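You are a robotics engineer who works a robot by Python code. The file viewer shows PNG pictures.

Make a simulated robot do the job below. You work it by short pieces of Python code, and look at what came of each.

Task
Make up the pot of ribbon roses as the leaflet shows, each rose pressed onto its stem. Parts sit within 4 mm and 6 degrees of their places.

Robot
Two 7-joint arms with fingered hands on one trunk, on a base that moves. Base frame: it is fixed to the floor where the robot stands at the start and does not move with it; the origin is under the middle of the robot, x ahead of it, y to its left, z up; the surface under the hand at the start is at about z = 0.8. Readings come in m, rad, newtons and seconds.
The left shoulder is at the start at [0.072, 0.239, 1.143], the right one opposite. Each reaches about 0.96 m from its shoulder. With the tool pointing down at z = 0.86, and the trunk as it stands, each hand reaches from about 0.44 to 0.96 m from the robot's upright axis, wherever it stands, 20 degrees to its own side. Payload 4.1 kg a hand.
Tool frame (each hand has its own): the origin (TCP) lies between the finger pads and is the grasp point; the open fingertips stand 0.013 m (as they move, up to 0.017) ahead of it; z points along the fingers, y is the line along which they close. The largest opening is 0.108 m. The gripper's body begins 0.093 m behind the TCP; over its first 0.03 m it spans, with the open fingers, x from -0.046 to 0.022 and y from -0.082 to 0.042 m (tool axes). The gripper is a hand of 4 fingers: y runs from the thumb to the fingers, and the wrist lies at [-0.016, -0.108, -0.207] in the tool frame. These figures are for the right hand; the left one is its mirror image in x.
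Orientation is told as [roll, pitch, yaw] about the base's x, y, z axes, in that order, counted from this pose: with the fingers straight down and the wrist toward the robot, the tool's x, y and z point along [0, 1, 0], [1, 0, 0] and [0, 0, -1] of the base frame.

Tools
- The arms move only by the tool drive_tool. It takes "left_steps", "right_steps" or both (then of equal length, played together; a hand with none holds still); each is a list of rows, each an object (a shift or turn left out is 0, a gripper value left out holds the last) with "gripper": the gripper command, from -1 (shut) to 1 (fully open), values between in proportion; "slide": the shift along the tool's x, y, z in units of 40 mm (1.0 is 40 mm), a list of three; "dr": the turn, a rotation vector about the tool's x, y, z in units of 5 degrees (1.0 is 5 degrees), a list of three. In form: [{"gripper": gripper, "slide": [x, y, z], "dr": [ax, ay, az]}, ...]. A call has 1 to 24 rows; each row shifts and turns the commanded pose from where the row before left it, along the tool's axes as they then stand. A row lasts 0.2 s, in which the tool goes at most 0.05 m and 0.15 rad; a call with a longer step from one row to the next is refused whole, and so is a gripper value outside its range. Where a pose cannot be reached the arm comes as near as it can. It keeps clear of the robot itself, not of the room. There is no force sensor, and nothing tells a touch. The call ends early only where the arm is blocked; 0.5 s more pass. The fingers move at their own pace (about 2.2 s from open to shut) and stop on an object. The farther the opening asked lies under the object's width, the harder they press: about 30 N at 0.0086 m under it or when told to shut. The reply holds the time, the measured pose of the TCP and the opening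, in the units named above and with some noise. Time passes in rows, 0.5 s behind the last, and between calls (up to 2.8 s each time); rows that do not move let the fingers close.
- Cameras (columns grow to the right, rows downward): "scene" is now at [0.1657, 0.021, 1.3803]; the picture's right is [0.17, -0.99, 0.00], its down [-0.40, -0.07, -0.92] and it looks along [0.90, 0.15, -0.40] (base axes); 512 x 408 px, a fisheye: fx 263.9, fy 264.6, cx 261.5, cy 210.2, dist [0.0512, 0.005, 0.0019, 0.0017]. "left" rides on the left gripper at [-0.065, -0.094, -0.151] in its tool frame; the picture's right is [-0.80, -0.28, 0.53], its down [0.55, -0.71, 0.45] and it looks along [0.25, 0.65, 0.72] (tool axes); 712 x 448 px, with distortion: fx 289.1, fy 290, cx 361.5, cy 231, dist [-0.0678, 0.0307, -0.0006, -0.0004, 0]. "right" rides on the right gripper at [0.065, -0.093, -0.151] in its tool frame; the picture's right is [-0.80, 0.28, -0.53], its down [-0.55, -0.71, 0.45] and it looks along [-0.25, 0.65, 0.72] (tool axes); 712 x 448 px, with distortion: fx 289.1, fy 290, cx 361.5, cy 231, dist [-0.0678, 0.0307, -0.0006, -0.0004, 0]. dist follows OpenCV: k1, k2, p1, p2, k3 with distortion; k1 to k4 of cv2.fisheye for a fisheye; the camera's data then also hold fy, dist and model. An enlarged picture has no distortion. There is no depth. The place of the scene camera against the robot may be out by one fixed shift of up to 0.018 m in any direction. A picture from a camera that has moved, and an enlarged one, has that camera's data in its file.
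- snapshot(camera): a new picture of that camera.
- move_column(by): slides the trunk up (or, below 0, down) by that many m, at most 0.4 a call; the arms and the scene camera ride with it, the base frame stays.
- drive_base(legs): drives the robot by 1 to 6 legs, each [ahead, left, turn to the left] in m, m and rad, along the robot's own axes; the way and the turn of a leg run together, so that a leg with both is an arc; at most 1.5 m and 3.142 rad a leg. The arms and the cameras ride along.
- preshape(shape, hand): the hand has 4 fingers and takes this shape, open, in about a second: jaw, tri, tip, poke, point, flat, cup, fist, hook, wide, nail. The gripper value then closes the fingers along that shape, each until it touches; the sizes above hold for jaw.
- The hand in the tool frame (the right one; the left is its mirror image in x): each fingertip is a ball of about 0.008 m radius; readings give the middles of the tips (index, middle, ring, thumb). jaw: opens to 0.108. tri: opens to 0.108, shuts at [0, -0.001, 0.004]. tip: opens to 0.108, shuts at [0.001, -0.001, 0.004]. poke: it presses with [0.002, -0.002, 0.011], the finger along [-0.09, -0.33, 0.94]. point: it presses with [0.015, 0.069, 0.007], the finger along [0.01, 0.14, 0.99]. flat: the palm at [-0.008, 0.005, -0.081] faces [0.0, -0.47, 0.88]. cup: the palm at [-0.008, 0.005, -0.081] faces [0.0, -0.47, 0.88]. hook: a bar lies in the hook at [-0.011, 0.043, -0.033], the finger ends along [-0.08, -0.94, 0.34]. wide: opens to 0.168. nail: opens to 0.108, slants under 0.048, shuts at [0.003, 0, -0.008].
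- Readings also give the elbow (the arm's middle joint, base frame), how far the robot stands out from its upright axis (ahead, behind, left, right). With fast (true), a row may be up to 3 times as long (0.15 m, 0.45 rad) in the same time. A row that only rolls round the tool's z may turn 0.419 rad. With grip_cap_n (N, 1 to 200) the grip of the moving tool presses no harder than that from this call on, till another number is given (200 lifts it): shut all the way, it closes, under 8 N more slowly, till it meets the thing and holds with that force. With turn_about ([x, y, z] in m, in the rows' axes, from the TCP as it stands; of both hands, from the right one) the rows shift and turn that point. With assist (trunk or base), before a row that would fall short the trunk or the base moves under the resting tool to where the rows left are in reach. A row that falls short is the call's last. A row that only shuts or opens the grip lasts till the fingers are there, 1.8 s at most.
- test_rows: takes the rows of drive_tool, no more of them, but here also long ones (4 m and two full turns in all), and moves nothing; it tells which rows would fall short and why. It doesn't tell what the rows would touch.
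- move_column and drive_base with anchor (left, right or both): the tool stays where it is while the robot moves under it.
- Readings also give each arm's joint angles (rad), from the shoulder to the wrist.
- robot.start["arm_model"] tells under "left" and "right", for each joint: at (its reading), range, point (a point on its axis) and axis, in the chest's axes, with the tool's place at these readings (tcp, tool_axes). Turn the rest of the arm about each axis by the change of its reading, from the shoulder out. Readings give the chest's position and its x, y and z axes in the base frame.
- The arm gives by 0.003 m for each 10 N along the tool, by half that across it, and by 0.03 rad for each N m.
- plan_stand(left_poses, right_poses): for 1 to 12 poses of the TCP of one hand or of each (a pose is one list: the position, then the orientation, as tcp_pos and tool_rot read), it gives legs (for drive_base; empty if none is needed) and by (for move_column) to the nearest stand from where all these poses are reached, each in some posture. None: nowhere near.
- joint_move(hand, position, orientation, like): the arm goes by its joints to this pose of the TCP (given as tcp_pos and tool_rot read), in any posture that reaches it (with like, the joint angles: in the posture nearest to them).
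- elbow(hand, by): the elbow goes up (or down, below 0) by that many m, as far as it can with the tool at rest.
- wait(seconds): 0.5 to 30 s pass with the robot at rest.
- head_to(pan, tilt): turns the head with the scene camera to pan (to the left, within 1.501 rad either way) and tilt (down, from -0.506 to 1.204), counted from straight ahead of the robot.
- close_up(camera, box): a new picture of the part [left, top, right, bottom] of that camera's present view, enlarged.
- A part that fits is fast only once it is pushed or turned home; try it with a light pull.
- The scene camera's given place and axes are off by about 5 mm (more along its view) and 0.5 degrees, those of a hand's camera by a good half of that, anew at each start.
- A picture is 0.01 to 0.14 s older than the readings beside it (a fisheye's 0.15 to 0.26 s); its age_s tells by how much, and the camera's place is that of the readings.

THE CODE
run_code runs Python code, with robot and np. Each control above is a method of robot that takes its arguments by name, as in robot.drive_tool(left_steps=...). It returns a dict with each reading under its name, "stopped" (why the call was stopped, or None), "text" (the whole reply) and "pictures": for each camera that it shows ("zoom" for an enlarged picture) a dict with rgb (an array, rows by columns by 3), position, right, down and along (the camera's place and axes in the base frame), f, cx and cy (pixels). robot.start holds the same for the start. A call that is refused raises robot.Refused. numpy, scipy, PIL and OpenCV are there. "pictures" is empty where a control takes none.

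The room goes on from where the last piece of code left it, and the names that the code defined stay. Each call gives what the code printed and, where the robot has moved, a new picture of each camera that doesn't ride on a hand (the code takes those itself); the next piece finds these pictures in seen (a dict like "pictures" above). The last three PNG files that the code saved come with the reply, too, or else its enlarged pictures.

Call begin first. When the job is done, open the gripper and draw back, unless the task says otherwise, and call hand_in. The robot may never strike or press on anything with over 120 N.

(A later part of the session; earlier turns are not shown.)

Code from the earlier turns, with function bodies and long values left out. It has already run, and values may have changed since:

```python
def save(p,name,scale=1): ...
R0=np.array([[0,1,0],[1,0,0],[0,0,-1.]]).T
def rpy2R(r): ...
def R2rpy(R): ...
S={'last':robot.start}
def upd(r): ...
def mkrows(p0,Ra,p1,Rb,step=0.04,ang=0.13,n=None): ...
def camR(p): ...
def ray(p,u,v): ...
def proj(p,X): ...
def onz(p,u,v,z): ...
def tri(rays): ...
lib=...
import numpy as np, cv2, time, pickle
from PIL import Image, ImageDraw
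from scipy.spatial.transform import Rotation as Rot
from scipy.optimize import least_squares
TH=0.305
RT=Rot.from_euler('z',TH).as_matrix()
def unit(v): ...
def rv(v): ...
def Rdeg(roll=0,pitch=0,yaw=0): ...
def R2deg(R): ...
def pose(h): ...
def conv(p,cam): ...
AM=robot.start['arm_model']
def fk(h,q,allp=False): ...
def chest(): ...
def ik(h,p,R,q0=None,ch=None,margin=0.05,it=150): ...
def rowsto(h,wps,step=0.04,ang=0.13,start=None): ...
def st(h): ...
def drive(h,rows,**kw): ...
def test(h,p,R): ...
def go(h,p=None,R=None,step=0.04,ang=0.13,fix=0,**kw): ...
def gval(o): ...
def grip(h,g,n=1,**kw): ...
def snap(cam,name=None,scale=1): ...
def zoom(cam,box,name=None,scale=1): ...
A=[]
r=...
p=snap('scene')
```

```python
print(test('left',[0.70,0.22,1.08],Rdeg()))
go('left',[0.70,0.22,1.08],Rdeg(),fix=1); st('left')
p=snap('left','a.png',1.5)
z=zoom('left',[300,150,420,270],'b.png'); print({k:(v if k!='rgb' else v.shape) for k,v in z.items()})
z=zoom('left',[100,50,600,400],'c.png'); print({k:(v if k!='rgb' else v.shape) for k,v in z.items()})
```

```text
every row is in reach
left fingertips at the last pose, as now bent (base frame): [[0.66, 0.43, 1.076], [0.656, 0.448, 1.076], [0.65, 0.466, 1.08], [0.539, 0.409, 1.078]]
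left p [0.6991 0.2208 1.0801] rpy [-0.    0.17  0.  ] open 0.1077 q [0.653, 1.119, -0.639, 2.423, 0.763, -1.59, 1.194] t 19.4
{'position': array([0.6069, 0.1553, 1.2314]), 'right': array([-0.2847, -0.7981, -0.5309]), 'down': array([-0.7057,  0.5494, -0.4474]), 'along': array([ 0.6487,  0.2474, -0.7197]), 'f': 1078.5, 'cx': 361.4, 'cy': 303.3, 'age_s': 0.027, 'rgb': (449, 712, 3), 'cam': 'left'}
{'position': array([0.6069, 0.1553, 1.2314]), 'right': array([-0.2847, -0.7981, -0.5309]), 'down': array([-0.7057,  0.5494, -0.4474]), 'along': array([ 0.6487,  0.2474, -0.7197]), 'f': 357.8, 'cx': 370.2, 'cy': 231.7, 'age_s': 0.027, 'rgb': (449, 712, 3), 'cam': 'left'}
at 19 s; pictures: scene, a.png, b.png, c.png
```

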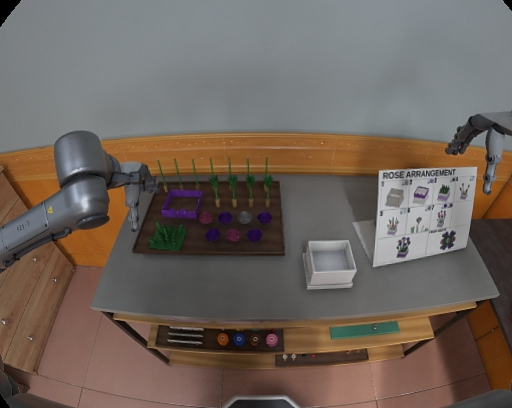

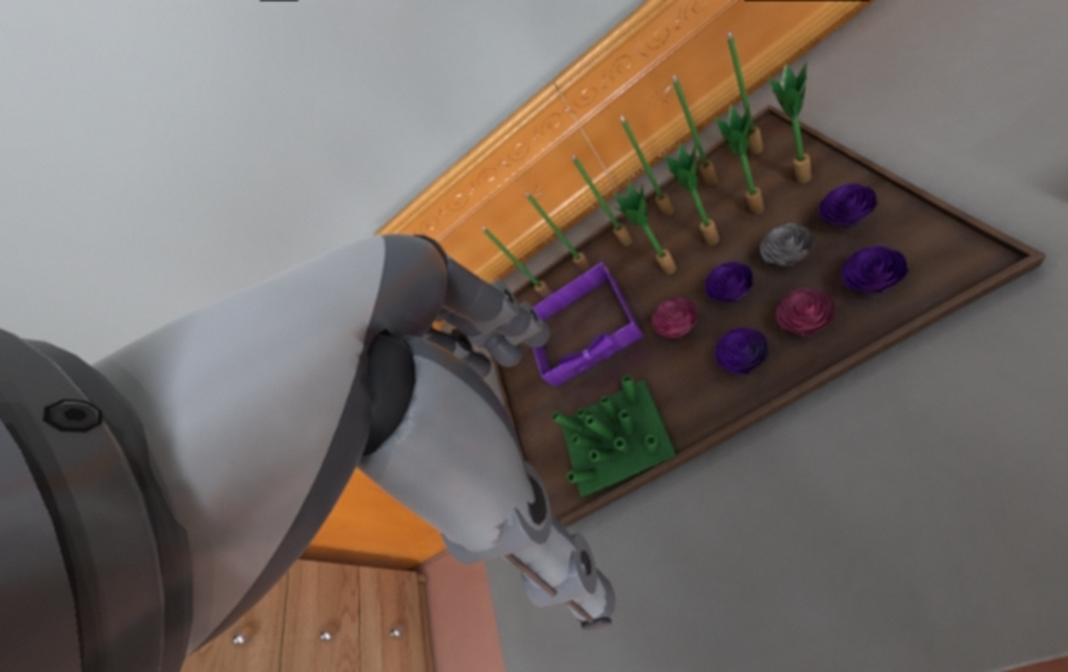

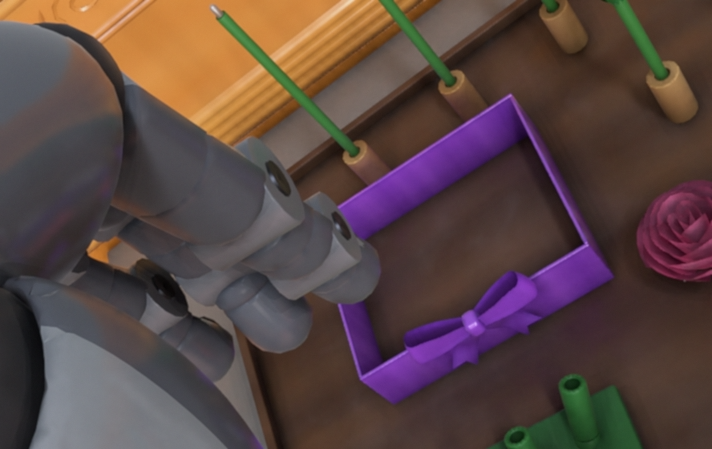

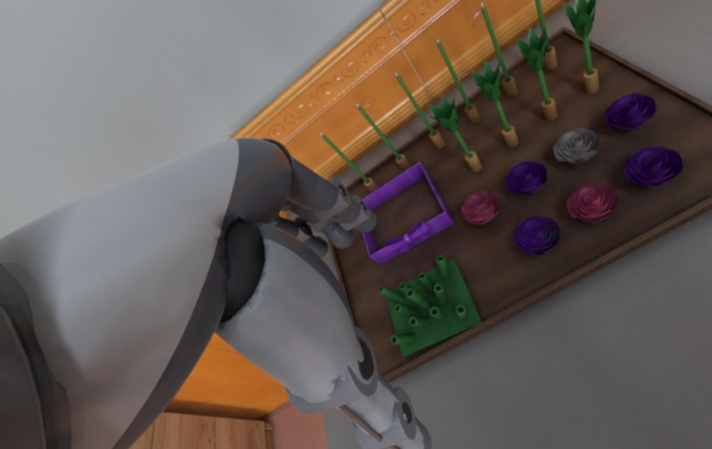

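```python
lib=r'''
SZ={'scene':(512,408),'left':(712,448),'right':(712,448)}
def Kof(p): return np.array([[p['f'],0,p['cx']],[0,p.get('fy',p['f']),p['cy']],[0,0,1.]])
CAL={'left':np.zeros(6),'right':np.zeros(6),'scene':np.zeros(6)}
def applycal(p,cal=None):
    c=CAL[p['cam']] if cal is None else cal
    q=dict(p); R=p['nomR']; q['position']=p['nomP']+R@c[:3]; R2=R@rv(c[3:6])@p['Rv']
    q['right'],q['down'],q['along']=R2.T
    return q
def look(cam,X,size,name=None,W=640,H=None,up=(0,0,1),tiles=None):
    """virtual pinhole view centred on X, `size` m wide at X"""
    H=H or W
    raw=snap(cam); U,_,V=np.linalg.svd(camR(raw)); Rn=U@V; Pn=raw['position'].copy()
    c=CAL[cam]; Rc=Rn@rv(c[3:6]); Pc=Pn+Rn@c[:3]
    X=np.array(X,float); a=unit(X-Pc); up=np.array(up,float)
    r=unit(np.cross(a,up)); d=np.cross(a,r); Rw=np.array([r,d,a]).T
    f=W/size*np.linalg.norm(X-Pc); Rv=Rc.T@Rw
    v={'f':f,'cx':(W-1)/2,'cy':(H-1)/2,'cam':cam,'nomR':Rn,'nomP':Pn,'Rv':Rv}
    Kv=Kof(v); out=np.zeros((H,W,3),np.float32); wsum=np.zeros((H,W),np.float32)
    mag=min(6,f/raw['f']); rawc=dict(raw); rawc['position']=np.zeros(3); rawc['right'],rawc['down'],rawc['along']=np.eye(3)
    ext=max(W,H)*raw['f']/f
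    nt=tiles or int(np.clip(np.ceil(ext*mag/480),1,3))
    w0,h0=SZ[cam]
    for i in range(nt):
      for j in range(nt):
        g=np.array([[ (i+s)*W/nt,(j+t)*H/nt,1] for s in (0,.5,1) for t in (0,.5,1)])
        D=(Rv@np.linalg.inv(Kv)@g.T).T
        if (D[:,2]<0.1).any(): continue
        uv=proj(rawc,D); lo=uv.min(0)-2; hi=uv.max(0)+2
        lo=np.clip(lo,0,[w0,h0]); hi=np.clip(hi,0,[w0,h0])
        if (hi-lo).min()<8: continue
        try: z=robot.close_up(camera=cam,box=[int(lo[0]),int(lo[1]),int(np.ceil(hi[0])),int(np.ceil(hi[1]))])['pictures']['zoom']
        except robot.Refused as e: print(e); continue
        Hm=Kof(z)@Rv@np.linalg.inv(Kv); im=np.asarray(z['rgb']).astype(np.float32)
        hh,ww=im.shape[:2]; m=np.minimum(np.minimum(np.arange(hh),hh-1-np.arange(hh))[:,None],np.minimum(np.arange(ww),ww-1-np.arange(ww))[None,:]).astype(np.float32)
        m=np.clip(m-1,0,20)
        wi=cv2.warpPerspective(m,Hm,(W,H),flags=cv2.INTER_LINEAR|cv2.WARP_INVERSE_MAP)
        out+=cv2.warpPerspective(im,Hm,(W,H),flags=cv2.INTER_CUBIC|cv2.WARP_INVERSE_MAP,borderMode=cv2.BORDER_REPLICATE)*wi[...,None]; wsum+=wi
    v['rgb']=np.clip(out/np.maximum(wsum,1e-6)[...,None],0,255).astype(np.uint8)
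    v['poses']={h:pose(h) for h in ('left','right')}
    v=applycal(v)
    if name: save(v,name)
    return v
def montage(ims,name,cols=None):
    ims=[i['rgb'] if isinstance(i,dict) else i for i in ims]; cols=cols or len(ims)
    h=max(i.shape[0] for i in ims); w=max(i.shape[1] for i in ims); rows=(len(ims)+cols-1)//cols
    M=np.zeros((rows*h,cols*w,3),np.uint8)
    for k,i in enumerate(ims): M[(k//cols)*h:(k//cols)*h+i.shape[0],(k%cols)*w:(k%cols)*w+i.shape[1]]=i
    Image.fromarray(M).save(name)
def draw(v,pts=(),lines=(),col=(255,0,0),im=None,r=2,gain=1.0):
    im=(np.clip(v['rgb']*gain,0,255).astype(np.uint8) if im is None else im).copy()
    for L in lines:
        uv=proj(v,L); cv2.polylines(im,[np.round(uv*16).astype(np.int32)],False,col,1,cv2.LINE_AA,4)
    if len(pts):
        for u in proj(v,pts): cv2.circle(im,tuple(np.round(u*16).astype(int).tolist()),r*16,col,1,cv2.LINE_AA,4)
    return im
'''
open('lib2.py','w').write(lib); exec(lib)
go('left',[0.62,0.10,1.10],Rdeg(0,0,-60),fix=0); st('left')
ims=[]
for sh in ('jaw','tri','tip'):
    r=upd(robot.preshape(shape=sh,hand='left'))
    r=grip('left',gval(0.015)); print(sh,r['left_opening'],r['left_fingertips'])
    p,R=pose('left')
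    ims.append(look('scene',p+[0,0,0.03],0.16,W=450)); ims.append(look('left',p,0.12,W=450))
montage(ims[0::2]+ims[1::2],'a.png',3)
```

```text
left p [0.6201 0.1    1.0998] rpy [  0.17   0.11 -60.16] open 0.1077 q [0.658, 0.913, -0.445, 2.513, 1.246, -1.492, 0.342] t 21.8
jaw 0.0154 [[-0.0089, 0.0138, 0.0036], [0.0097, 0.0152, 0.004], [0.0264, 0.0164, -0.0003], [-0.0002, -0.0153, 0.0032]]
tri 0.0169 [[-0.0093, 0.015, 0.004], [0.009, 0.0144, 0.0041], [0.0273, -0.0064, -0.0602], [-0.0003, -0.0156, 0.0033]]
tip 0.0147 [[-0.0017, 0.012, 0.005], [0.0091, -0.0034, -0.0511], [0.0286, -0.0078, -0.0604], [0.0003, -0.015, 0.0028]]
at 31 s; pictures: scene, a.png
```

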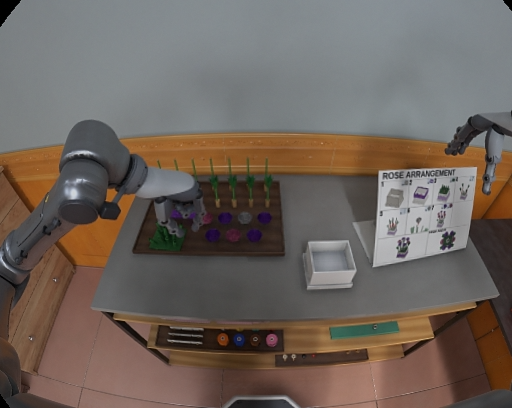

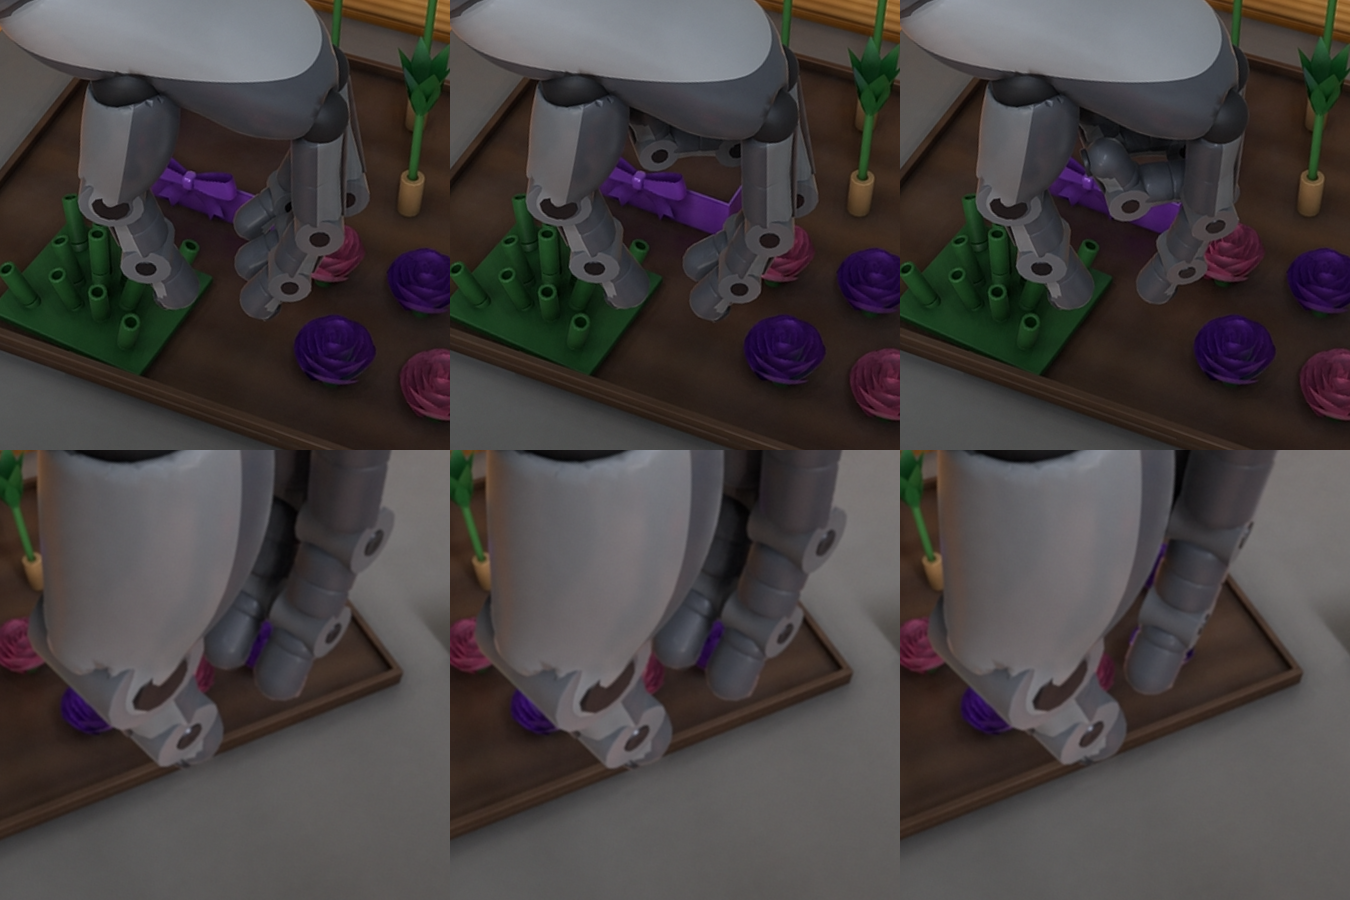

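```python
upd(robot.preshape(shape='tri',hand='left')); grip('left',-0.8)
upd(robot.preshape(shape='tri',hand='right')); grip('right',-0.8)
p=snap('scene')
BL=onz(p,374,268,0.8); BR=onz(p,466,249,0.8); print(BL,BR)
e=unit(BR-BL)
for z in (1.0,1.03,1.06,1.09):
    TL=onz(p,378,170,z);TR=onz(p,477,167,z); print(z,TL,TR,np.linalg.norm(TR-TL),np.linalg.norm(BR-BL),(TL-BL)@e)
CAMP={'left':np.array([-0.065,-0.094,-0.151]),'right':np.array([0.065,-0.093,-0.151])}
```

```text
[ 0.7078 -0.3962  0.8   ] [ 0.7589 -0.8085  0.8   ]
1.0 [ 0.9493 -0.4192  1.    ] [ 1.0066 -0.8997  1.    ] 0.48386965728337117 0.41546603153310235 0.052550137422530556
1.03 [ 0.9091 -0.396   1.03  ] [ 0.9629 -0.8469  1.03  ] 0.4541113757776287 0.41546603153310235 0.024510988162794154
1.06 [ 0.8689 -0.3727  1.06  ] [ 0.9192 -0.7941  1.06  ] 0.42435309427188633 0.41546603153310235 -0.0035281610969422226
1.09 [ 0.8287 -0.3494  1.09  ] [ 0.8754 -0.7412  1.09  ] 0.39459481276614394 0.41546603153310235 -0.03156731035667865
at 39 s; pictures: scene
```

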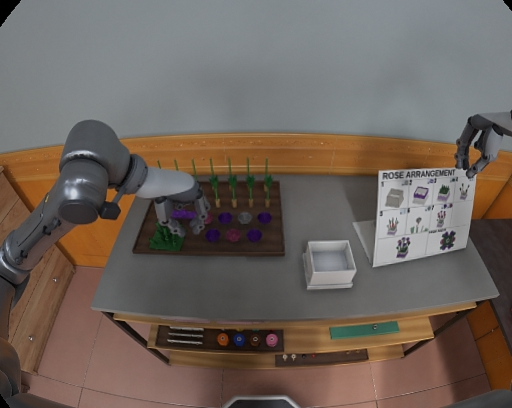

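```python
lib=r'''
def handpts(h,p,R):
    s=1 if h=='right' else -1
    P=np.array([[0,0,0.013],[0.02,0.05,-0.06],[-0.05,0.05,-0.06],[0,-0.06,-0.06],[0.02,0.05,-0.11],[-0.05,0.05,-0.11],[0.02,-0.08,-0.11],[-0.05,-0.08,-0.11],[0.085,-0.093,-0.151],[0.065,-0.11,-0.13],[-0.016,-0.108,-0.207],[-0.016,-0.15,-0.18]])*[s,1,1]
    return p+P@R.T
def pathik(h,wps,q0=None,start=None,ch=None):
    p,R=start if start is not None else pose(h); q=np.array(S['last'][h+'_joint angles'] if q0 is None else q0); worst=0; out=[]
    for p1,R1 in wps:
        p1=np.array(p1,float); w=Rot.from_matrix(R.T@R1).as_rotvec(); n=int(max(1,np.linalg.norm(p1-p)/0.04,np.linalg.norm(w)/0.15))+1
        for i in range(1,n+1):
            pi=p+(p1-p)*i/n; Ri=R@rv(w*i/n); q,e=ik(h,pi,Ri,q,ch=ch,it=40); worst=max(worst,e); out.append((pi,Ri,q))
        p,R=p1,R1
    return worst,q,out
'''
open('lib3.py','w').write(lib); exec(lib)
LC=np.array([0.812,-0.59,0.93]); LN=unit([-0.85,-0.1,0.52])
def genviews(h,n,target,dist,rngs,seed,clear):
    rg=np.random.default_rng(seed); out=[]; s=1 if h=='right' else -1
    cur=pose(h); q=np.array(S['last'][h+'_joint angles']); tries=0
    while len(out)<n and tries<3000:
        tries+=1
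        R=Rdeg(*[rg.uniform(*r) for r in rngs])
        d=unit([s*rg.uniform(0.12,0.4),rg.uniform(0.35,0.75),0.75]); dw=R@d
        cam=target-dw*rg.uniform(*dist); p=cam-R@CAMP[h]
        if not clear(p,R,dw): continue
        if any(Rot.from_matrix(R.T@o[1]).magnitude()<0.3 for o in out): continue
        w,q2,tr=pathik(h,[(p,R)],q,cur)
        if w>1e-3 or not all(clear(a,b,None) for a,b,_ in tr): continue
        out.append((p,R)); cur=(p,R); q=q2
    return out
def clearL(h):
    def f(p,R,dw):
        P=handpts(h,p,R)
        if dw is not None and -dw@LN<0.7: return False
        return P[:,2].min()>0.97 and ((P-LC)@LN).min()>0.09 and P[:,0].min()>0.40
    return f
VR=genviews('right',10,LC,(0.3,0.4),[(-30,30),(-50,10),(-45,50)],1,clearL('right'))
for p,R in VR: print(p,R2deg(R).round())
```

```text
[ 0.6548 -0.7317  1.0501] [  1.   7. -31.]
[ 0.7082 -0.6983  1.0899] [-10.  -3. -16.]
[ 0.6431 -0.6773  0.982 ] [ 11. -20. -38.]
[ 0.6434 -0.6204  1.072 ] [ -8.  -4. -42.]
[ 0.6536 -0.6409  1.0555] [-21. -19. -31.]
[ 0.7013 -0.736   1.027 ] [-17. -25.  -1.]
[ 0.7145 -0.7165  0.9915] [ -8. -46.  16.]
[ 0.6933 -0.6743  1.1064] [-20.   5. -30.]
[ 0.6216 -0.7074  0.9823] [ 24. -25. -20.]
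[ 0.7646 -0.7836  1.0088] [-18. -16.  29.]
at 39 s; pictures: none, as the robot has not moved
```

```python
def settle(t=0.5): return upd(robot.wait(seconds=t))
calR=[]
t0=time.time()
go('right',[0.62,-0.65,1.2],Rdeg(0,0,-15))
for p,R in VR:
    tx=test('right',p,R)
    if not tx.startswith('every'): print(tx[:300]); continue
    r=go('right',p,R); settle()
    v=look('right',LC,0.42,W=1100,H=900); calR.append(v)
    print(pose('right')[0]-p,time.time()-t0)
montage([cv2.resize(v['rgb'],None,fx=0.3,fy=0.3,interpolation=cv2.INTER_AREA) for v in calR],'a.png',4)
save(calR[1],'b.png')
st('right')
```

```text
[0.0016 0.0013 0.0005] 19.57815909385681
[-0.0043 -0.0016 -0.0005] 36.436155796051025
[ 0.0017 -0.0006 -0.0017] 55.01420712471008
[-0.0003  0.0035  0.0019] 73.9797101020813
[-0.0014 -0.0021 -0.0011] 94.21385431289673
[ 0.0015 -0.0012  0.0003] 112.24040818214417
[-0.0013 -0.0004  0.0009] 131.8497200012207
[ 0.0016 -0.0003  0.0002] 149.8815188407898
right hand would fall short: row 3, 4 (row 3: joint 7 at its end (1 is at the shoulder); short by 0.007 m and 0.052 rad; another posture of the arm reaches the last pose; with assist the robot looks for a place from which the rows are in reach)
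right fingertips at the last pose, as now bent (base fr
right hand would fall short: row 3, 4, 5 (row 3: joint 7 at its end (1 is at the shoulder); short by 0.032 m and 0.209 rad; another posture of the arm reaches the last pose; with assist the robot looks for a place from which the rows are in reach)
right fingertips at the last pose, as now bent (base
right p [ 0.6949 -0.6746  1.1066] rpy [-20.23   5.04 -29.79] open 0.0101 q [0.614, 1.614, -0.524, 1.566, -2.077, 1.368, -2.562] t 57.4
at 57 s; pictures: scene, a.png, b.png
```

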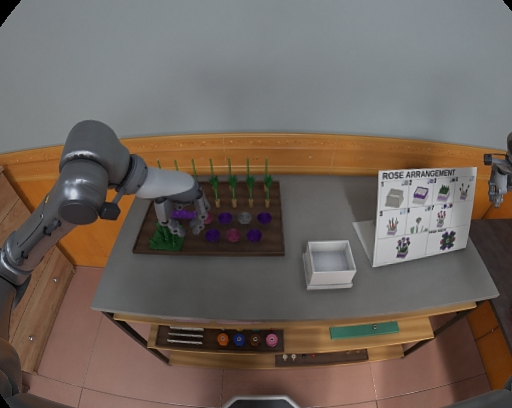

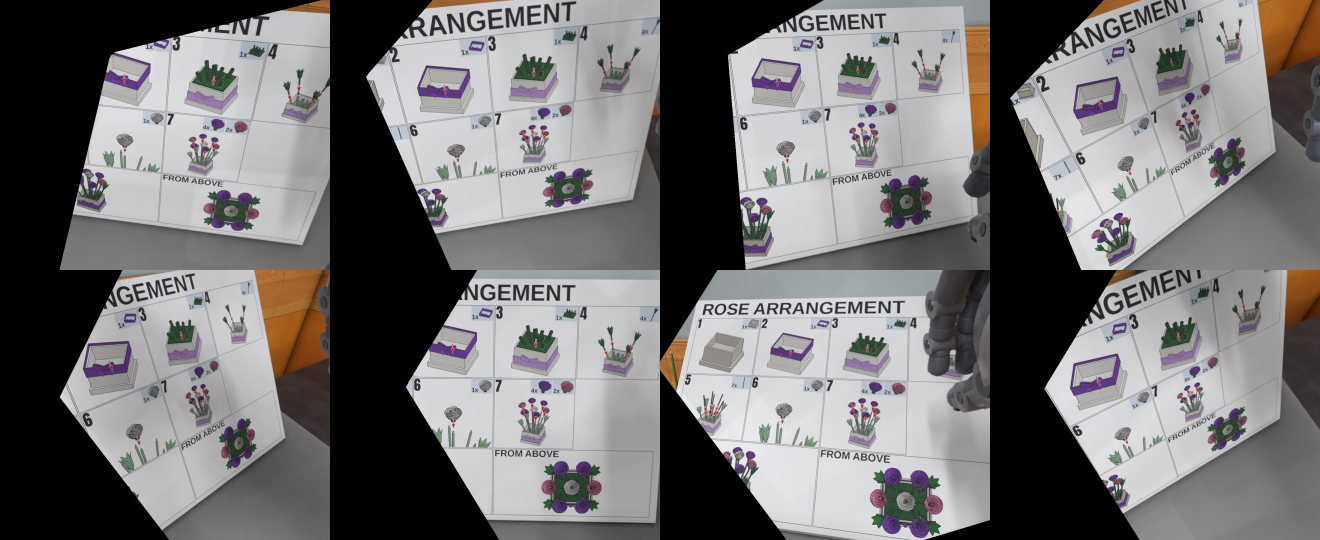

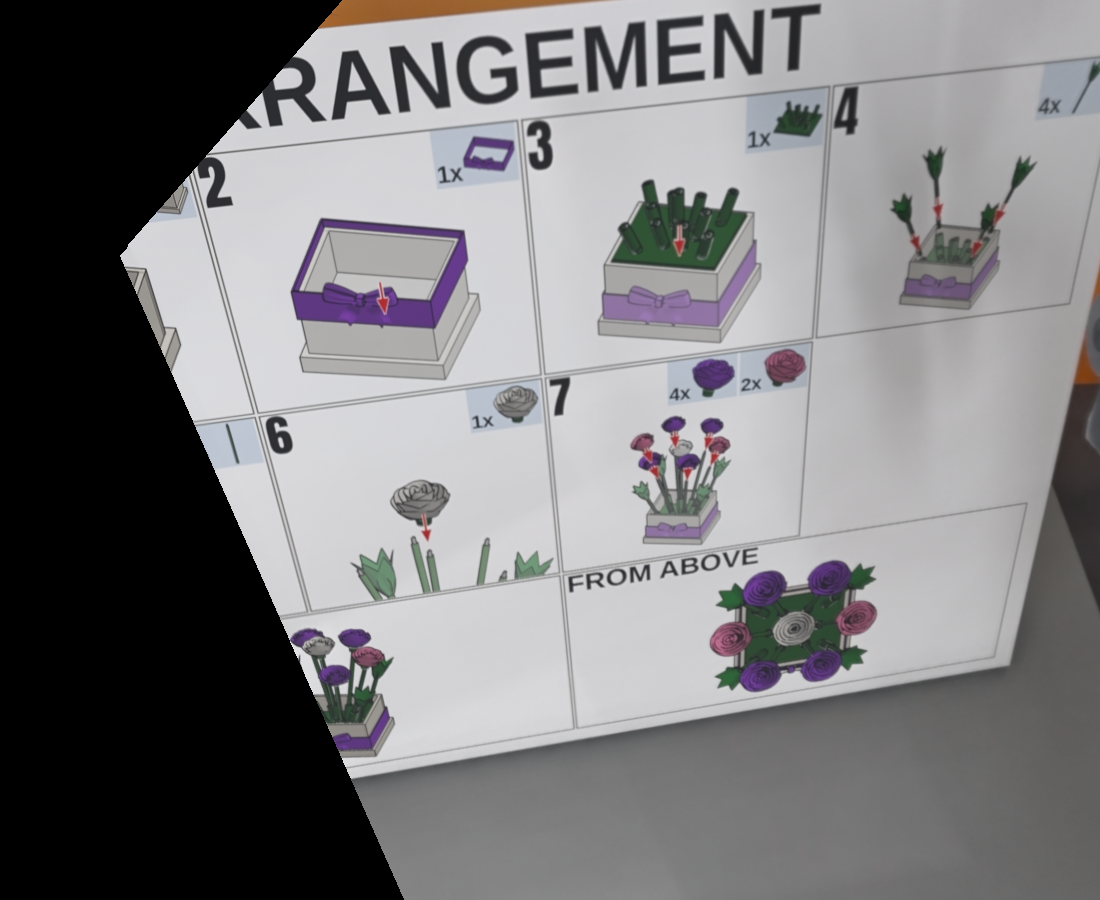

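```python
def planeframe(c,n):
    ex=unit(np.cross([0,0,1],n)); ey=np.cross(ex,n)   # ex to the right, ey down
    return np.array(c),ex,ey
PF=planeframe(LC,LN); PS=0.0004; PW,PH=1150,900
def planeH(v,PF):
    c,ex,ey=PF; A=np.array([ex*PS,ey*PS,c-ex*PS*PW/2-ey*PS*PH/2-v['position']]).T
    return Kof(v)@camR(v).T@A     # plane px -> image px
sift=cv2.SIFT_create(contrastThreshold=0.02)
def rect(v,Hm=None): 
    Hm=planeH(v,PF) if Hm is None else Hm
    return cv2.warpPerspective(v['rgb'],Hm,(PW,PH),flags=cv2.INTER_CUBIC|cv2.WARP_INVERSE_MAP)
def gray(im): return cv2.cvtColor(im,cv2.COLOR_RGB2GRAY)
vs=look('scene',LC,0.5,W=1000,H=800); 
REF=gray(rect(calR[6])); 
def matchref(v,REF=REF):
    H0=planeH(v,PF); g=gray(rect(v,H0))
    k1,d1=sift.detectAndCompute(REF,None); k2,d2=sift.detectAndCompute(g,None)
    m=[a for a,b in cv2.BFMatcher().knnMatch(d1,d2,k=2) if a.distance<0.75*b.distance]
    P1=np.float32([k1[a.queryIdx].pt for a in m]); P2=np.float32([k2[a.trainIdx].pt for a in m])
    Hm,inl=cv2.findHomography(P1,P2,cv2.RANSAC,2.0); H1=H0@Hm; inl=inl.ravel()>0
    g=gray(rect(v,H1))
    c=np.unique(np.round(P1[inl]),axis=0).astype(np.float32)
    def nrm(a):
        a=cv2.GaussianBlur(a.astype(np.float32),(0,0),1.2); b=cv2.GaussianBlur(a,(0,0),12); return np.clip(128+100*(a-b)/(b+10),0,255).astype(np.uint8)
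    c2,ok,err=cv2.calcOpticalFlowPyrLK(nrm(REF),nrm(g),c,c.copy(),winSize=(31,31),maxLevel=0,flags=cv2.OPTFLOW_USE_INITIAL_FLOW)
    k=(ok.ravel()>0)&(np.linalg.norm(c2-c,axis=1)<1.5)
    uv=cv2.perspectiveTransform(c2[k][:,None].astype(float),H1)[:,0]
    return c[k].astype(float),uv,np.linalg.norm(c2-c,axis=1)[k].mean()
MR=[matchref(v) for v in calR]; print([(len(m[0]),round(m[2],2)) for m in MR])
def BA(views,M,cams,x0=None,fixplane=None):
    # params: homography-like plane map (origin, ex, ey, 2 projective) + 6 per cam
    c,ex,ey=PF
    def unpack(x):
        return x[:11],{cm:x[11+6*i:17+6*i] for i,cm in enumerate(cams)}
    def P3(pl,P):
        a=(P[:,0]-PW/2)*PS; b=(P[:,1]-PH/2)*PS; w=1+pl[9]*a+pl[10]*b
        return c+pl[:3]+(np.outer(a,ex+pl[3:6])+np.outer(b,ey+pl[6:9]))/w[:,None]
    def res(x,split=False):
        pl,cal=unpack(x); out=[]
        if fixplane is not None: pl=fixplane
        for v,m in zip(views,M):
            q=applycal(v,cal[v['cam']]); e=(proj(q,P3(pl,m[0]))-m[1])/v['f']*1000
            out.append(e if split else e.ravel()/np.sqrt(len(e)))
        return out if split else np.concatenate(out+[x[11:]*np.tile([100,100,100,50,50,50],len(cams))*0.3,x[:11]*1e-3])
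    s=least_squares(res,np.zeros(11+6*len(cams)),x_scale=0.01)
    for v,e in zip(views,res(s.x,True)): print(v['cam'],len(e),'mean mrad',e.mean(0).round(2),'sd',e.std(0).round(2))
    cov=np.linalg.inv(s.jac.T@s.jac); print('sd/unit',np.sqrt(np.diag(cov))[11:])
    return unpack(s.x),P3
(pl,cal),P3=BA(calR,MR,['right']); print(pl,cal)
```

```text
[(615, np.float32(0.11)), (762, np.float32(0.08)), (725, np.float32(0.1)), (678, np.float32(0.12)), (594, np.float32(0.09)), (728, np.float32(0.07)), (2188, np.float32(0.0)), (572, np.float32(0.1))]
right 615 mean mrad [-2.14  0.49] sd [0.29 0.38]
right 762 mean mrad [-1.    1.53] sd [0.62 0.58]
right 725 mean mrad [-0.47  1.62] sd [0.31 0.81]
right 678 mean mrad [ 0.26 -0.33] sd [0.39 0.23]
right 594 mean mrad [ 0.27 -2.2 ] sd [0.53 0.7 ]
right 728 mean mrad [0.91 1.66] sd [0.3  0.84]
right 2188 mean mrad [-0.88 -0.56] sd [1.17 1.24]
right 572 mean mrad [ 0.75 -3.83] sd [0.63 0.59]
sd/unit [0.0015 0.0021 0.0013 0.0057 0.0037 0.0044]
[-0.0066 -0.0031  0.0016  0.0007  0.0209 -0.0041  0.0319  0.014   0.0099 -0.0308 -0.0647] {'right': array([ 0.0006,  0.0019,  0.    , -0.0011,  0.0004,  0.0056])}
at 57 s; pictures: 183_zoom.png, 184_zoom.png, 185_zoom.png
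```

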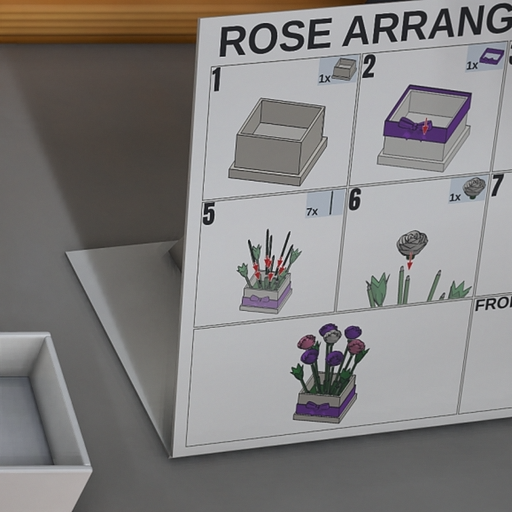

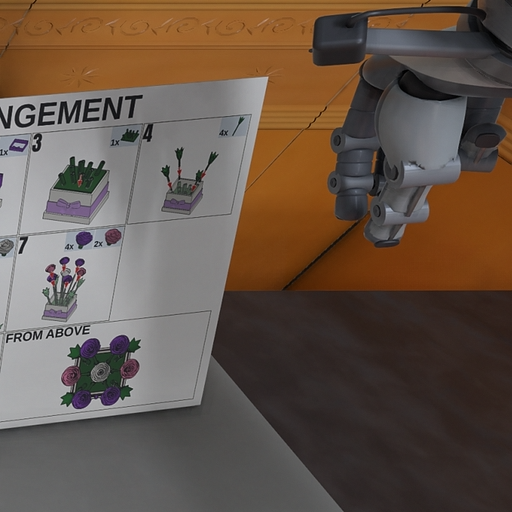

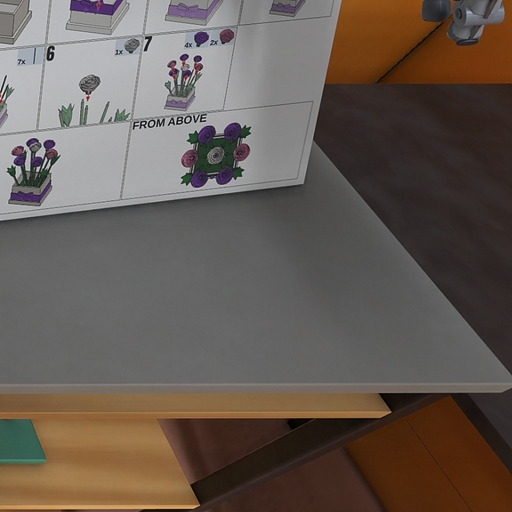

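```python
CAL['right']=cal['right'].copy()
im=rect(calR[5]); Image.fromarray(cv2.resize(im[150:830,330:1100],None,fx=1.5,fy=1.5,interpolation=cv2.INTER_CUBIC)).save('a.png')
go('right',[0.58,-0.50,1.15],Rdeg(0,0,-15)); st('right')
```

```text
right p [ 0.5766 -0.499   1.1507] rpy [ -0.4   -0.11 -15.3 ] open 0.0101 q [0.433, 2.253, -0.653, 2.199, -1.651, 0.625, -2.22] t 59.0
at 59 s; pictures: scene, a.png
```

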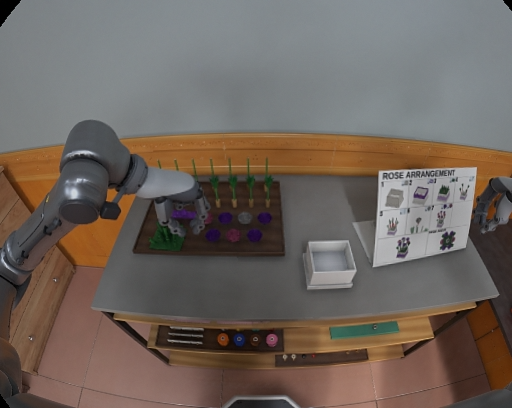

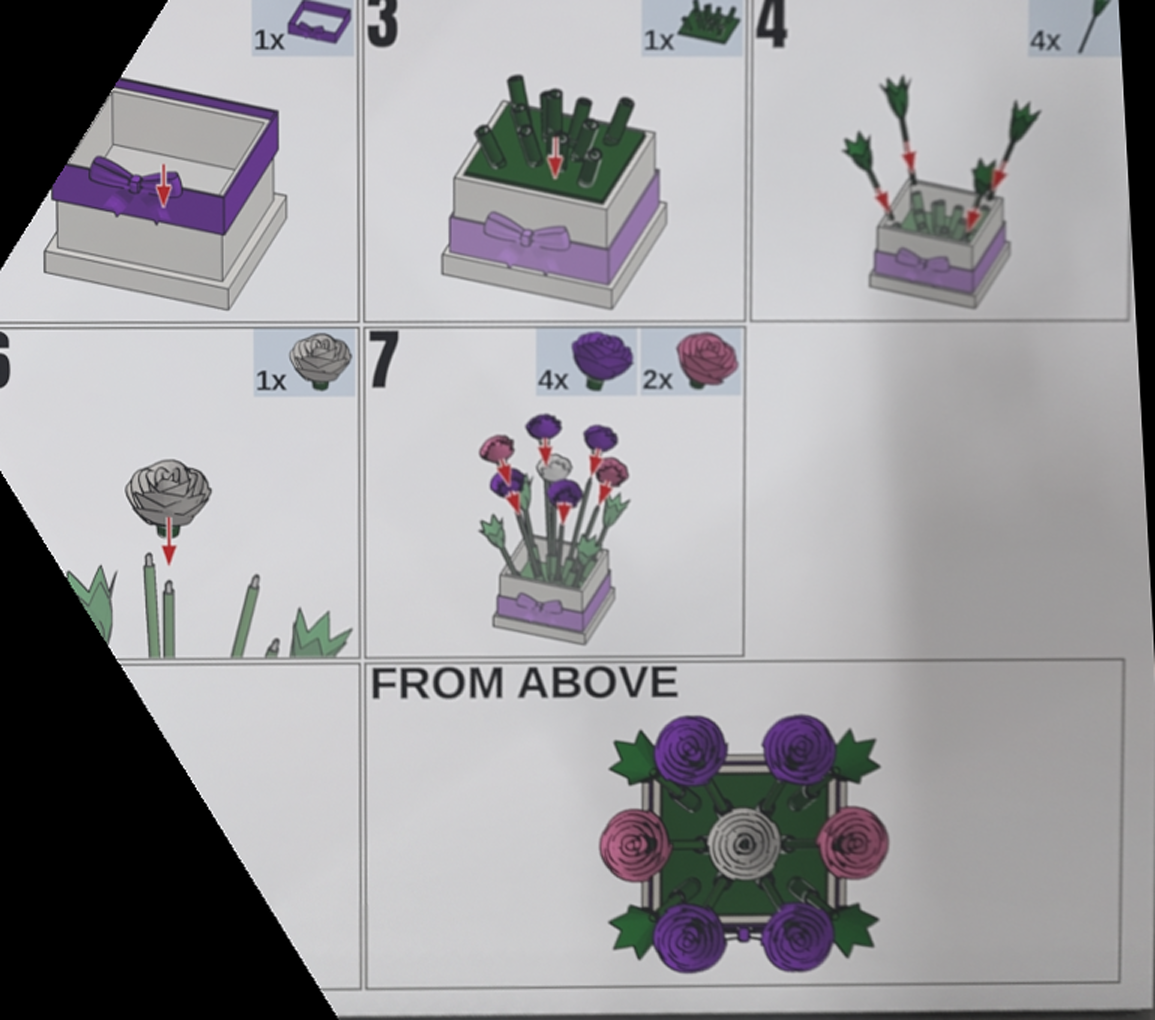

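```python
p=snap('scene'); print(onz(p,168,240,0.81),onz(p,183,208,0.81))
IC=onz(p,168,240,0.81)+[0,0,0.015]
def genviews(h,n,target,dist,rngs,seed,clear,dx=(0.02,0.3),dy=(0.25,0.6),sep=0.3):
    rg=np.random.default_rng(seed); out=[]; s=1 if h=='right' else -1
    cur=pose(h); q=np.array(S['last'][h+'_joint angles']); tries=0
    while len(out)<n and tries<2000:
        tries+=1
        R=Rdeg(*[rg.uniform(*r) for r in rngs])
        d=unit([s*rg.uniform(*dx),rg.uniform(*dy),0.75]); dw=R@d
        cam=target-dw*rg.uniform(*dist); p=cam-R@CAMP[h]
        if not clear(p,R,dw): continue
        if any(Rot.from_matrix(R.T@o[1]).magnitude()<sep for o in out): continue
        w,q2,tr=pathik(h,[(p,R)],q,cur)
        if w>1e-3 or not all(clear(a,b,None) for a,b,_ in tr): continue
        out.append((p,R)); cur=(p,R); q=q2
    return out
def clearT(p,R,dw):
    P=handpts('left',p,R)
    return P[:,2].min()>0.90 and (P[P[:,2]<1.03][:,0]<0.92).all() and P[:,0].min()>0.42
VL=genviews('left',8,IC,(0.22,0.28),[(-25,25),(-20,25),(-100,50)],2,clearT,sep=0.45)
for p,R in VL: print(p,R2deg(R).round())
def dummy(): Image.new('RGB',(8,8)).save('z.png')
calL=[]
go('left',[0.70,0.25,1.10],Rdeg(0,0,-40))
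for p,R in VL:
    tx=test('left',p,R)
    if not tx.startswith('every'): print(tx[:200]); continue
    r=go('left',p,R); settle()
    v=look('left',IC,0.16,W=800,H=700); calL.append(v)
    print(pose('left')[0]-p)
montage([cv2.resize(v['rgb'],None,fx=0.4,fy=0.4,interpolation=cv2.INTER_AREA) for v in calL],'a.png',4)
st('left')
```

```text
[0.814  0.2732 0.81  ] [0.9638 0.251  0.81  ]
[0.8371 0.3121 0.9139] [ 24.   0. -52.]
[0.7613 0.3104 0.9153] [20. 19. 19.]
[0.788  0.3797 0.9387] [ 23. -13. -22.]
[0.8699 0.2742 0.9254] [ 20.  23. -74.]
[0.7242 0.3391 0.9147] [ 19. -11.  21.]
[0.8389 0.3902 0.9295] [11. 13. -9.]
[0.7551 0.369  0.9522] [12. 10. 43.]
[0.8483 0.3252 0.924 ] [ 23. -12. -75.]
[ 0.0026  0.0008 -0.003 ]
[-0.0012 -0.0024  0.0023]
[-0.0028  0.001   0.0017]
[0.0018 0.0009 0.0002]
[-0.0016 -0.0037 -0.0008]
[-0.0003  0.0023 -0.0004]
[ 0.0001 -0.0006  0.0005]
[ 0.0019 -0.0005 -0.0021]
left p [0.8502 0.3247 0.9219] rpy [ 22.63 -12.26 -75.23] open 0.0115 q [0.562, 1.028, -0.553, 1.517, 1.751, -0.813, -1.264] t 85.3
at 85 s; pictures: scene, a.png
```

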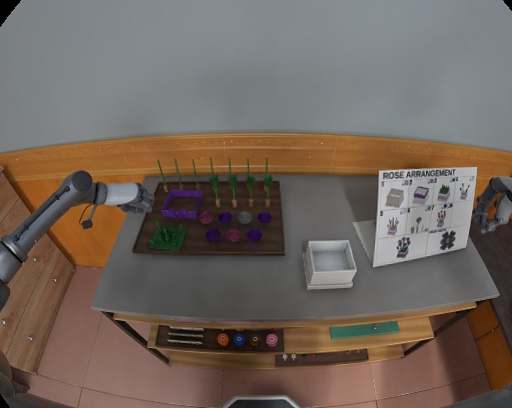

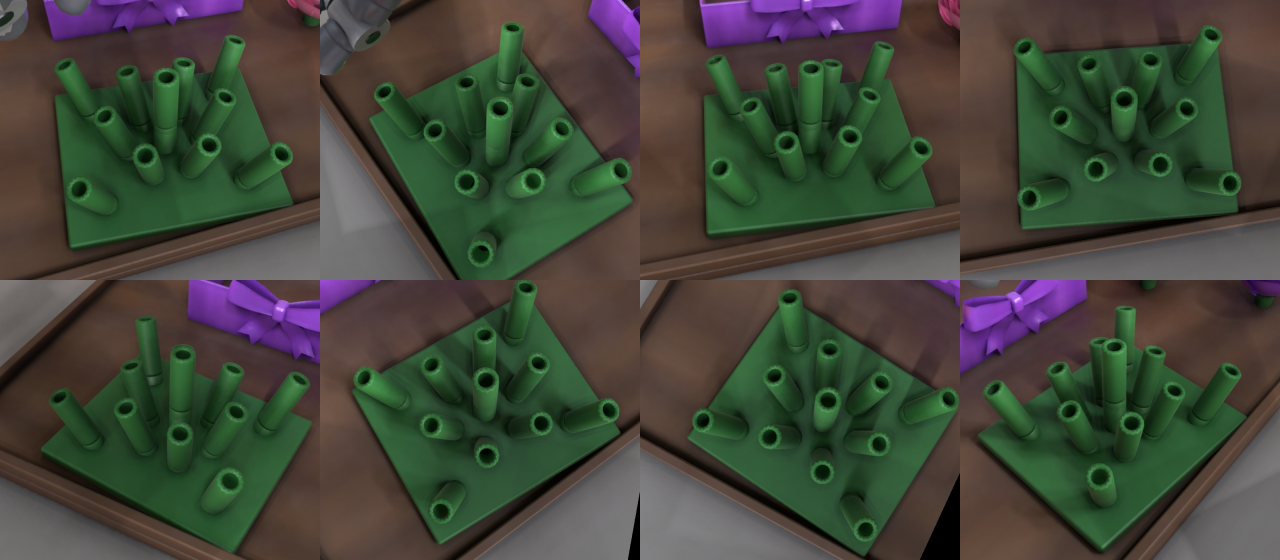

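```python
save(calL[3],'a.png'); save(calL[2],'b.png'); save(calL[7],'c.png')
```

```text
at 85 s; pictures: a.png, b.png, c.png
```

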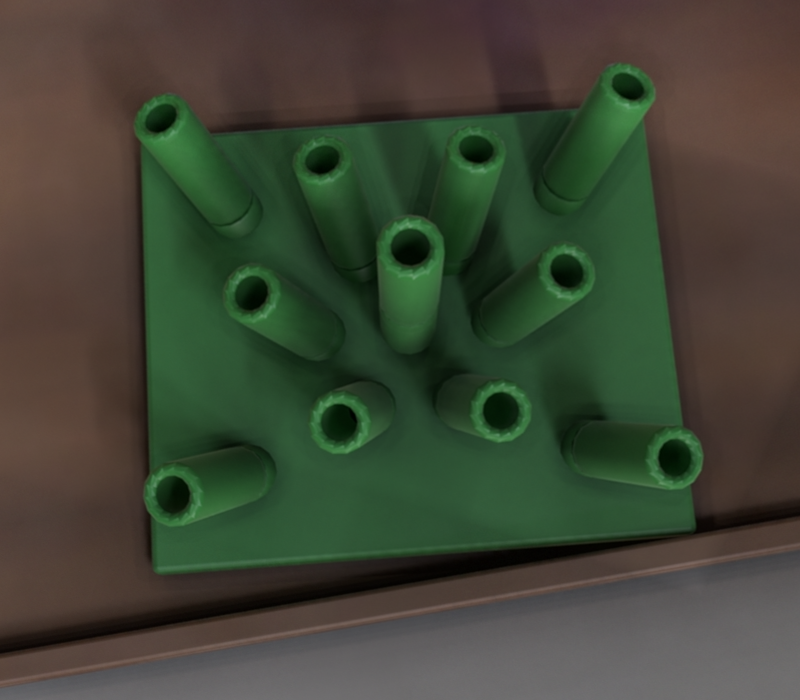

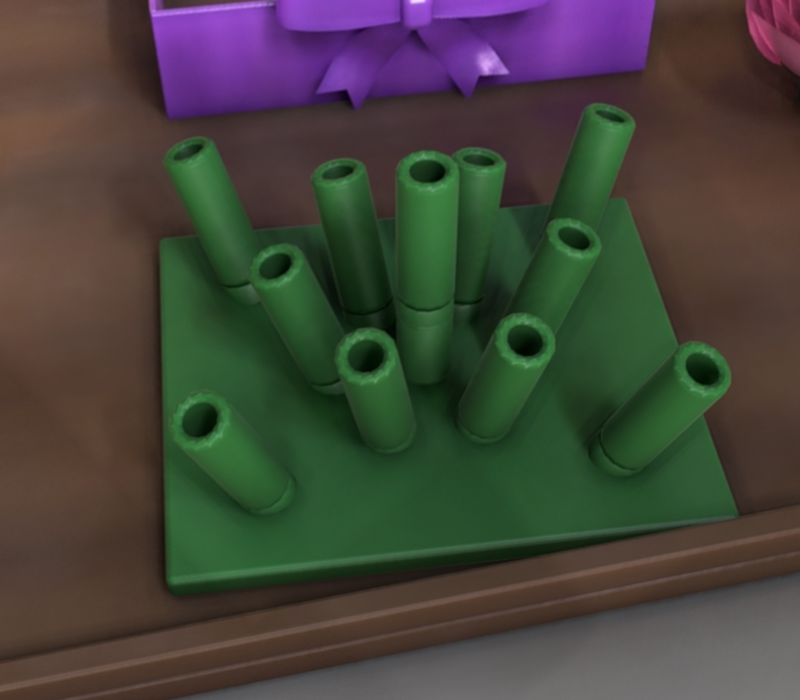

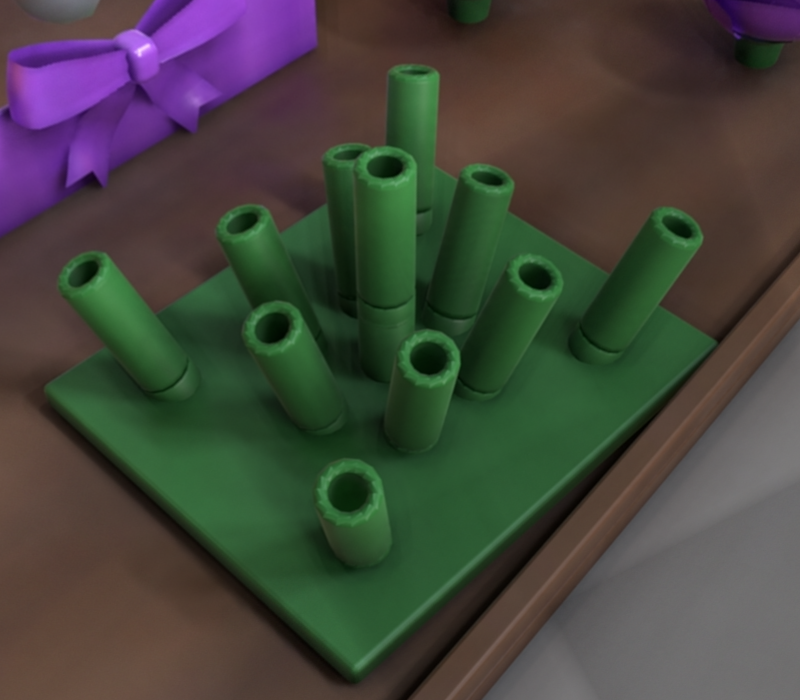

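```python
TN=['C','BL','BR','L','R','FL','FR','lBL','lBR','lFL','lFR']
man={3:[(410,246),(321,158),(476,149),(251,292),(567,270),(339,422),(501,410),(160,117),(628,86),(172,495),(675,457)],
2:[(427,171),(339,171),(479,159),(276,264),(574,238),(365,355),(526,340),(189,151),(609,115),(200,419),(703,369)],
7:[(385,167),(243,220),(348,154),(273,328),(488,178),(429,357),(535,274),(84,272),(413,71),(350,492),(677,226)]}
X0=[]
for i,n in enumerate(TN):
    X,e=tri([ray(calL[k],*man[k][i]) for k in man]); X0.append(X); print(n,X,np.round(e,4))
X0=np.array(X0)
from scipy import ndimage as ndi
def circ(c,a,r,n=36):
    a=unit(a); u=unit(np.cross(a,[1,0,0]) if abs(a[0])<0.9 else np.cross(a,[0,1,0])); w=np.cross(a,u); t=np.linspace(0,2*np.pi,n+1)
    return np.array(c)+r*(np.outer(np.cos(t),u)+np.outer(np.sin(t),w))
def findhole(v,X,a,search=0.003,rin=0.0036):
    g=cv2.GaussianBlur(v['rgb'][...,1].astype(np.float32),(0,0),0.8); g=np.log(g+10)
    ci=proj(v,circ(X,a,rin-0.0005)[:-1]); co=proj(v,circ(X,a,rin+0.0007)[:-1]); c=proj(v,X)[0]
    s=search*v['f']/np.linalg.norm(X-v['position'])
    def sc(D):
        I=lambda P: ndi.map_coordinates(g,[(P[None,:,1]+D[:,1:2]),(P[None,:,0]+D[:,0:1])],order=1,mode='nearest')
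        return np.tanh((I(co)-I(ci))*2).mean(1)
    t=np.arange(-s,s+1,1.0); D=np.array(np.meshgrid(t,t)).reshape(2,-1).T; b=D[sc(D).argmax()]
    t=np.arange(-1.5,1.6,0.1); D=b+np.array(np.meshgrid(t,t)).reshape(2,-1).T; k=sc(D); b=D[k.argmax()]
    return c+b,k.max()
def ax0(i):
    d=X0[i]-X0[0]; d[2]=0
    if i==0: return np.array([0,0,1.])
    t=np.radians(15 if i<7 else 22); return unit(d)*np.sin(t)+np.array([0,0,np.cos(t)])
OBS=[]
for k,v in enumerate(calL):
    o=[findhole(v,X0[i],ax0(i)) for i in range(11)]; OBS.append(o); print(k,[round(float(s),2) for _,s in o])
def BAp(views,OBS,X0,cams,thr=0.45,prior=1.0):
    n=len(X0)
    def res(x,split=False):
        X=X0+x[:3*n].reshape(n,3); cal={cm:x[3*n+6*i:3*n+6+6*i] for i,cm in enumerate(cams)}; out=[];reg=[]
        for k,(v,o) in enumerate(zip(views,OBS)):
            d=x[3*n+6*len(cams)+6*k:][:6]
            q=applycal(v,cal.get(v['cam'],CAL[v['cam']])+d); m=np.array([s>thr for _,s in o]); uv=np.array([u for u,_ in o])
            e=(proj(q,X)-uv)[m]/v['f']*1000; out.append(e if split else e.ravel()/0.3); reg.append(d/np.r_[[0.0004]*3,[0.0015]*3])
        if split: return out
        return np.concatenate(out+reg+[x[3*n:3*n+6*len(cams)]/np.tile([.003]*3+[.006]*3,len(cams))])
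    s=least_squares(res,np.zeros(3*n+6*len(cams)+6*len(views)),x_scale=0.001,loss='soft_l1',f_scale=2)
    cov=np.linalg.inv(s.jac.T@s.jac); print('cal sd',np.sqrt(np.diag(cov))[3*n:3*n+6*len(cams)])
    D=s.x[3*n+6*len(cams):].reshape(-1,6); print(D); print([e.std().round(2) for e in res(s.x,True)])
    return X0+s.x[:3*n].reshape(n,3),{cm:s.x[3*n+6*i:3*n+6+6*i] for i,cm in enumerate(cams)},D
XM,cal,DL=BAp(calL,OBS,X0,['left']); print(cal); 
for n,X in zip(TN,XM): print(n,X,X-XM[0],np.linalg.norm((X-XM[0])[:2]).round(4),np.degrees(np.arctan2(*(X-XM[0])[1::-1])).round(1))
dummy()
```

```text
C [0.8216 0.2681 0.8647] [0.0019 0.0018 0.0001]
BL [0.848  0.2801 0.8452] [0.0023 0.0022 0.0002]
BR [0.8454 0.251  0.8445] [0.0019 0.002  0.0002]
L [0.8242 0.2973 0.8447] [0.0021 0.0021 0.0001]
R [0.8185 0.2388 0.8442] [0.0018 0.0017 0.0002]
FL [0.7973 0.2854 0.845 ] [0.0018 0.0019 0.0001]
FR [0.7946 0.256  0.8446] [0.0018 0.0019 0.0003]
lBL [0.8617 0.3093 0.8448] [0.0024 0.0023 0.0001]
lBR [0.8532 0.2196 0.8442] [0.0017 0.0016 0.0002]
lFL [0.7893 0.3166 0.8452] [0.0021 0.0022 0.0001]
lFR [0.7809 0.2267 0.844 ] [0.0015 0.0016 0.0003]
0 [0.9, 0.61, 0.57, 0.86, 0.83, 0.9, 0.92, 0.63, 0.57, 0.89, 0.88]
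1 [0.93, 0.7, 0.78, 0.79, 0.87, 0.78, 0.87, 0.74, 0.81, 0.7, 0.6]
2 [0.83, 0.46, 0.41, 0.79, 0.71, 0.88, 0.9, 0.47, 0.39, 0.86, 0.85]
3 [0.94, 0.82, 0.84, 0.89, 0.91, 0.94, 0.95, 0.84, 0.86, 0.92, 0.93]
4 [0.81, 0.26, 0.56, 0.57, 0.86, 0.83, 0.89, 0.27, 0.66, 0.75, 0.86]
5 [0.95, 0.83, 0.83, 0.89, 0.9, 0.94, 0.96, 0.85, 0.85, 0.92, 0.92]
6 [0.75, 0.6, 0.62, 0.62, 0.75, 0.47, 0.75, 0.56, 0.5, 0.17, 0.75]
7 [0.84, 0.63, 0.29, 0.9, 0.55, 0.93, 0.87, 0.72, 0.27, 0.9, 0.71]
cal sd [0.0009 0.0004 0.0012 0.0022 0.0013 0.002 ]
[[-0.0009 -0.0001  0.0005 -0.0002 -0.0018 -0.0001]
 [-0.0001 -0.0004 -0.0001  0.0008 -0.0009 -0.0004]
 [-0.0001  0.0004 -0.0005 -0.0014 -0.      0.0005]
 [ 0.0007 -0.      0.0001  0.001   0.0007  0.0007]
 [-0.0002  0.0003  0.      0.0001  0.0003  0.0001]
 [ 0.0001 -0.0001 -0.0003  0.0007  0.0006 -0.0002]
 [ 0.     -0.0001 -0.0001  0.0006  0.0002  0.0004]
 [ 0.0004  0.      0.0003 -0.0021  0.0006 -0.0012]]
[np.float64(0.1), np.float64(0.36), np.float64(0.11), np.float64(0.15), np.float64(0.15), np.float64(0.11), np.float64(0.29), np.float64(0.22)]
{'left': array([-0.003 , -0.0019,  0.0009, -0.0003, -0.0014, -0.0027])}
C [0.8221 0.2669 0.8684] [0. 0. 0.] 0.0 0.0
BL [0.8485 0.279  0.8481] [ 0.0264  0.012  -0.0202] 0.029 24.5
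BR [0.8457 0.25   0.8481] [ 0.0236 -0.0169 -0.0203] 0.0291 -35.7
L [0.8248 0.2959 0.8481] [ 0.0027  0.0289 -0.0203] 0.0291 84.6
R [0.8192 0.2379 0.8481] [-0.0029 -0.029  -0.0202] 0.0292 -95.7
FL [0.7984 0.2839 0.8481] [-0.0237  0.0169 -0.0203] 0.0292 144.5
FR [0.7956 0.2549 0.848 ] [-0.0265 -0.012  -0.0203] 0.0291 -155.6
lBL [0.8621 0.3079 0.8479] [ 0.04    0.041  -0.0205] 0.0573 45.7
lBR [0.8535 0.219  0.848 ] [ 0.0314 -0.048  -0.0204] 0.0573 -56.8
lFL [0.7905 0.3149 0.848 ] [-0.0316  0.0479 -0.0204] 0.0574 123.4
lFR [0.7819 0.226  0.848 ] [-0.0402 -0.0409 -0.0204] 0.0573 -134.5
at 85 s; pictures: z.png
```

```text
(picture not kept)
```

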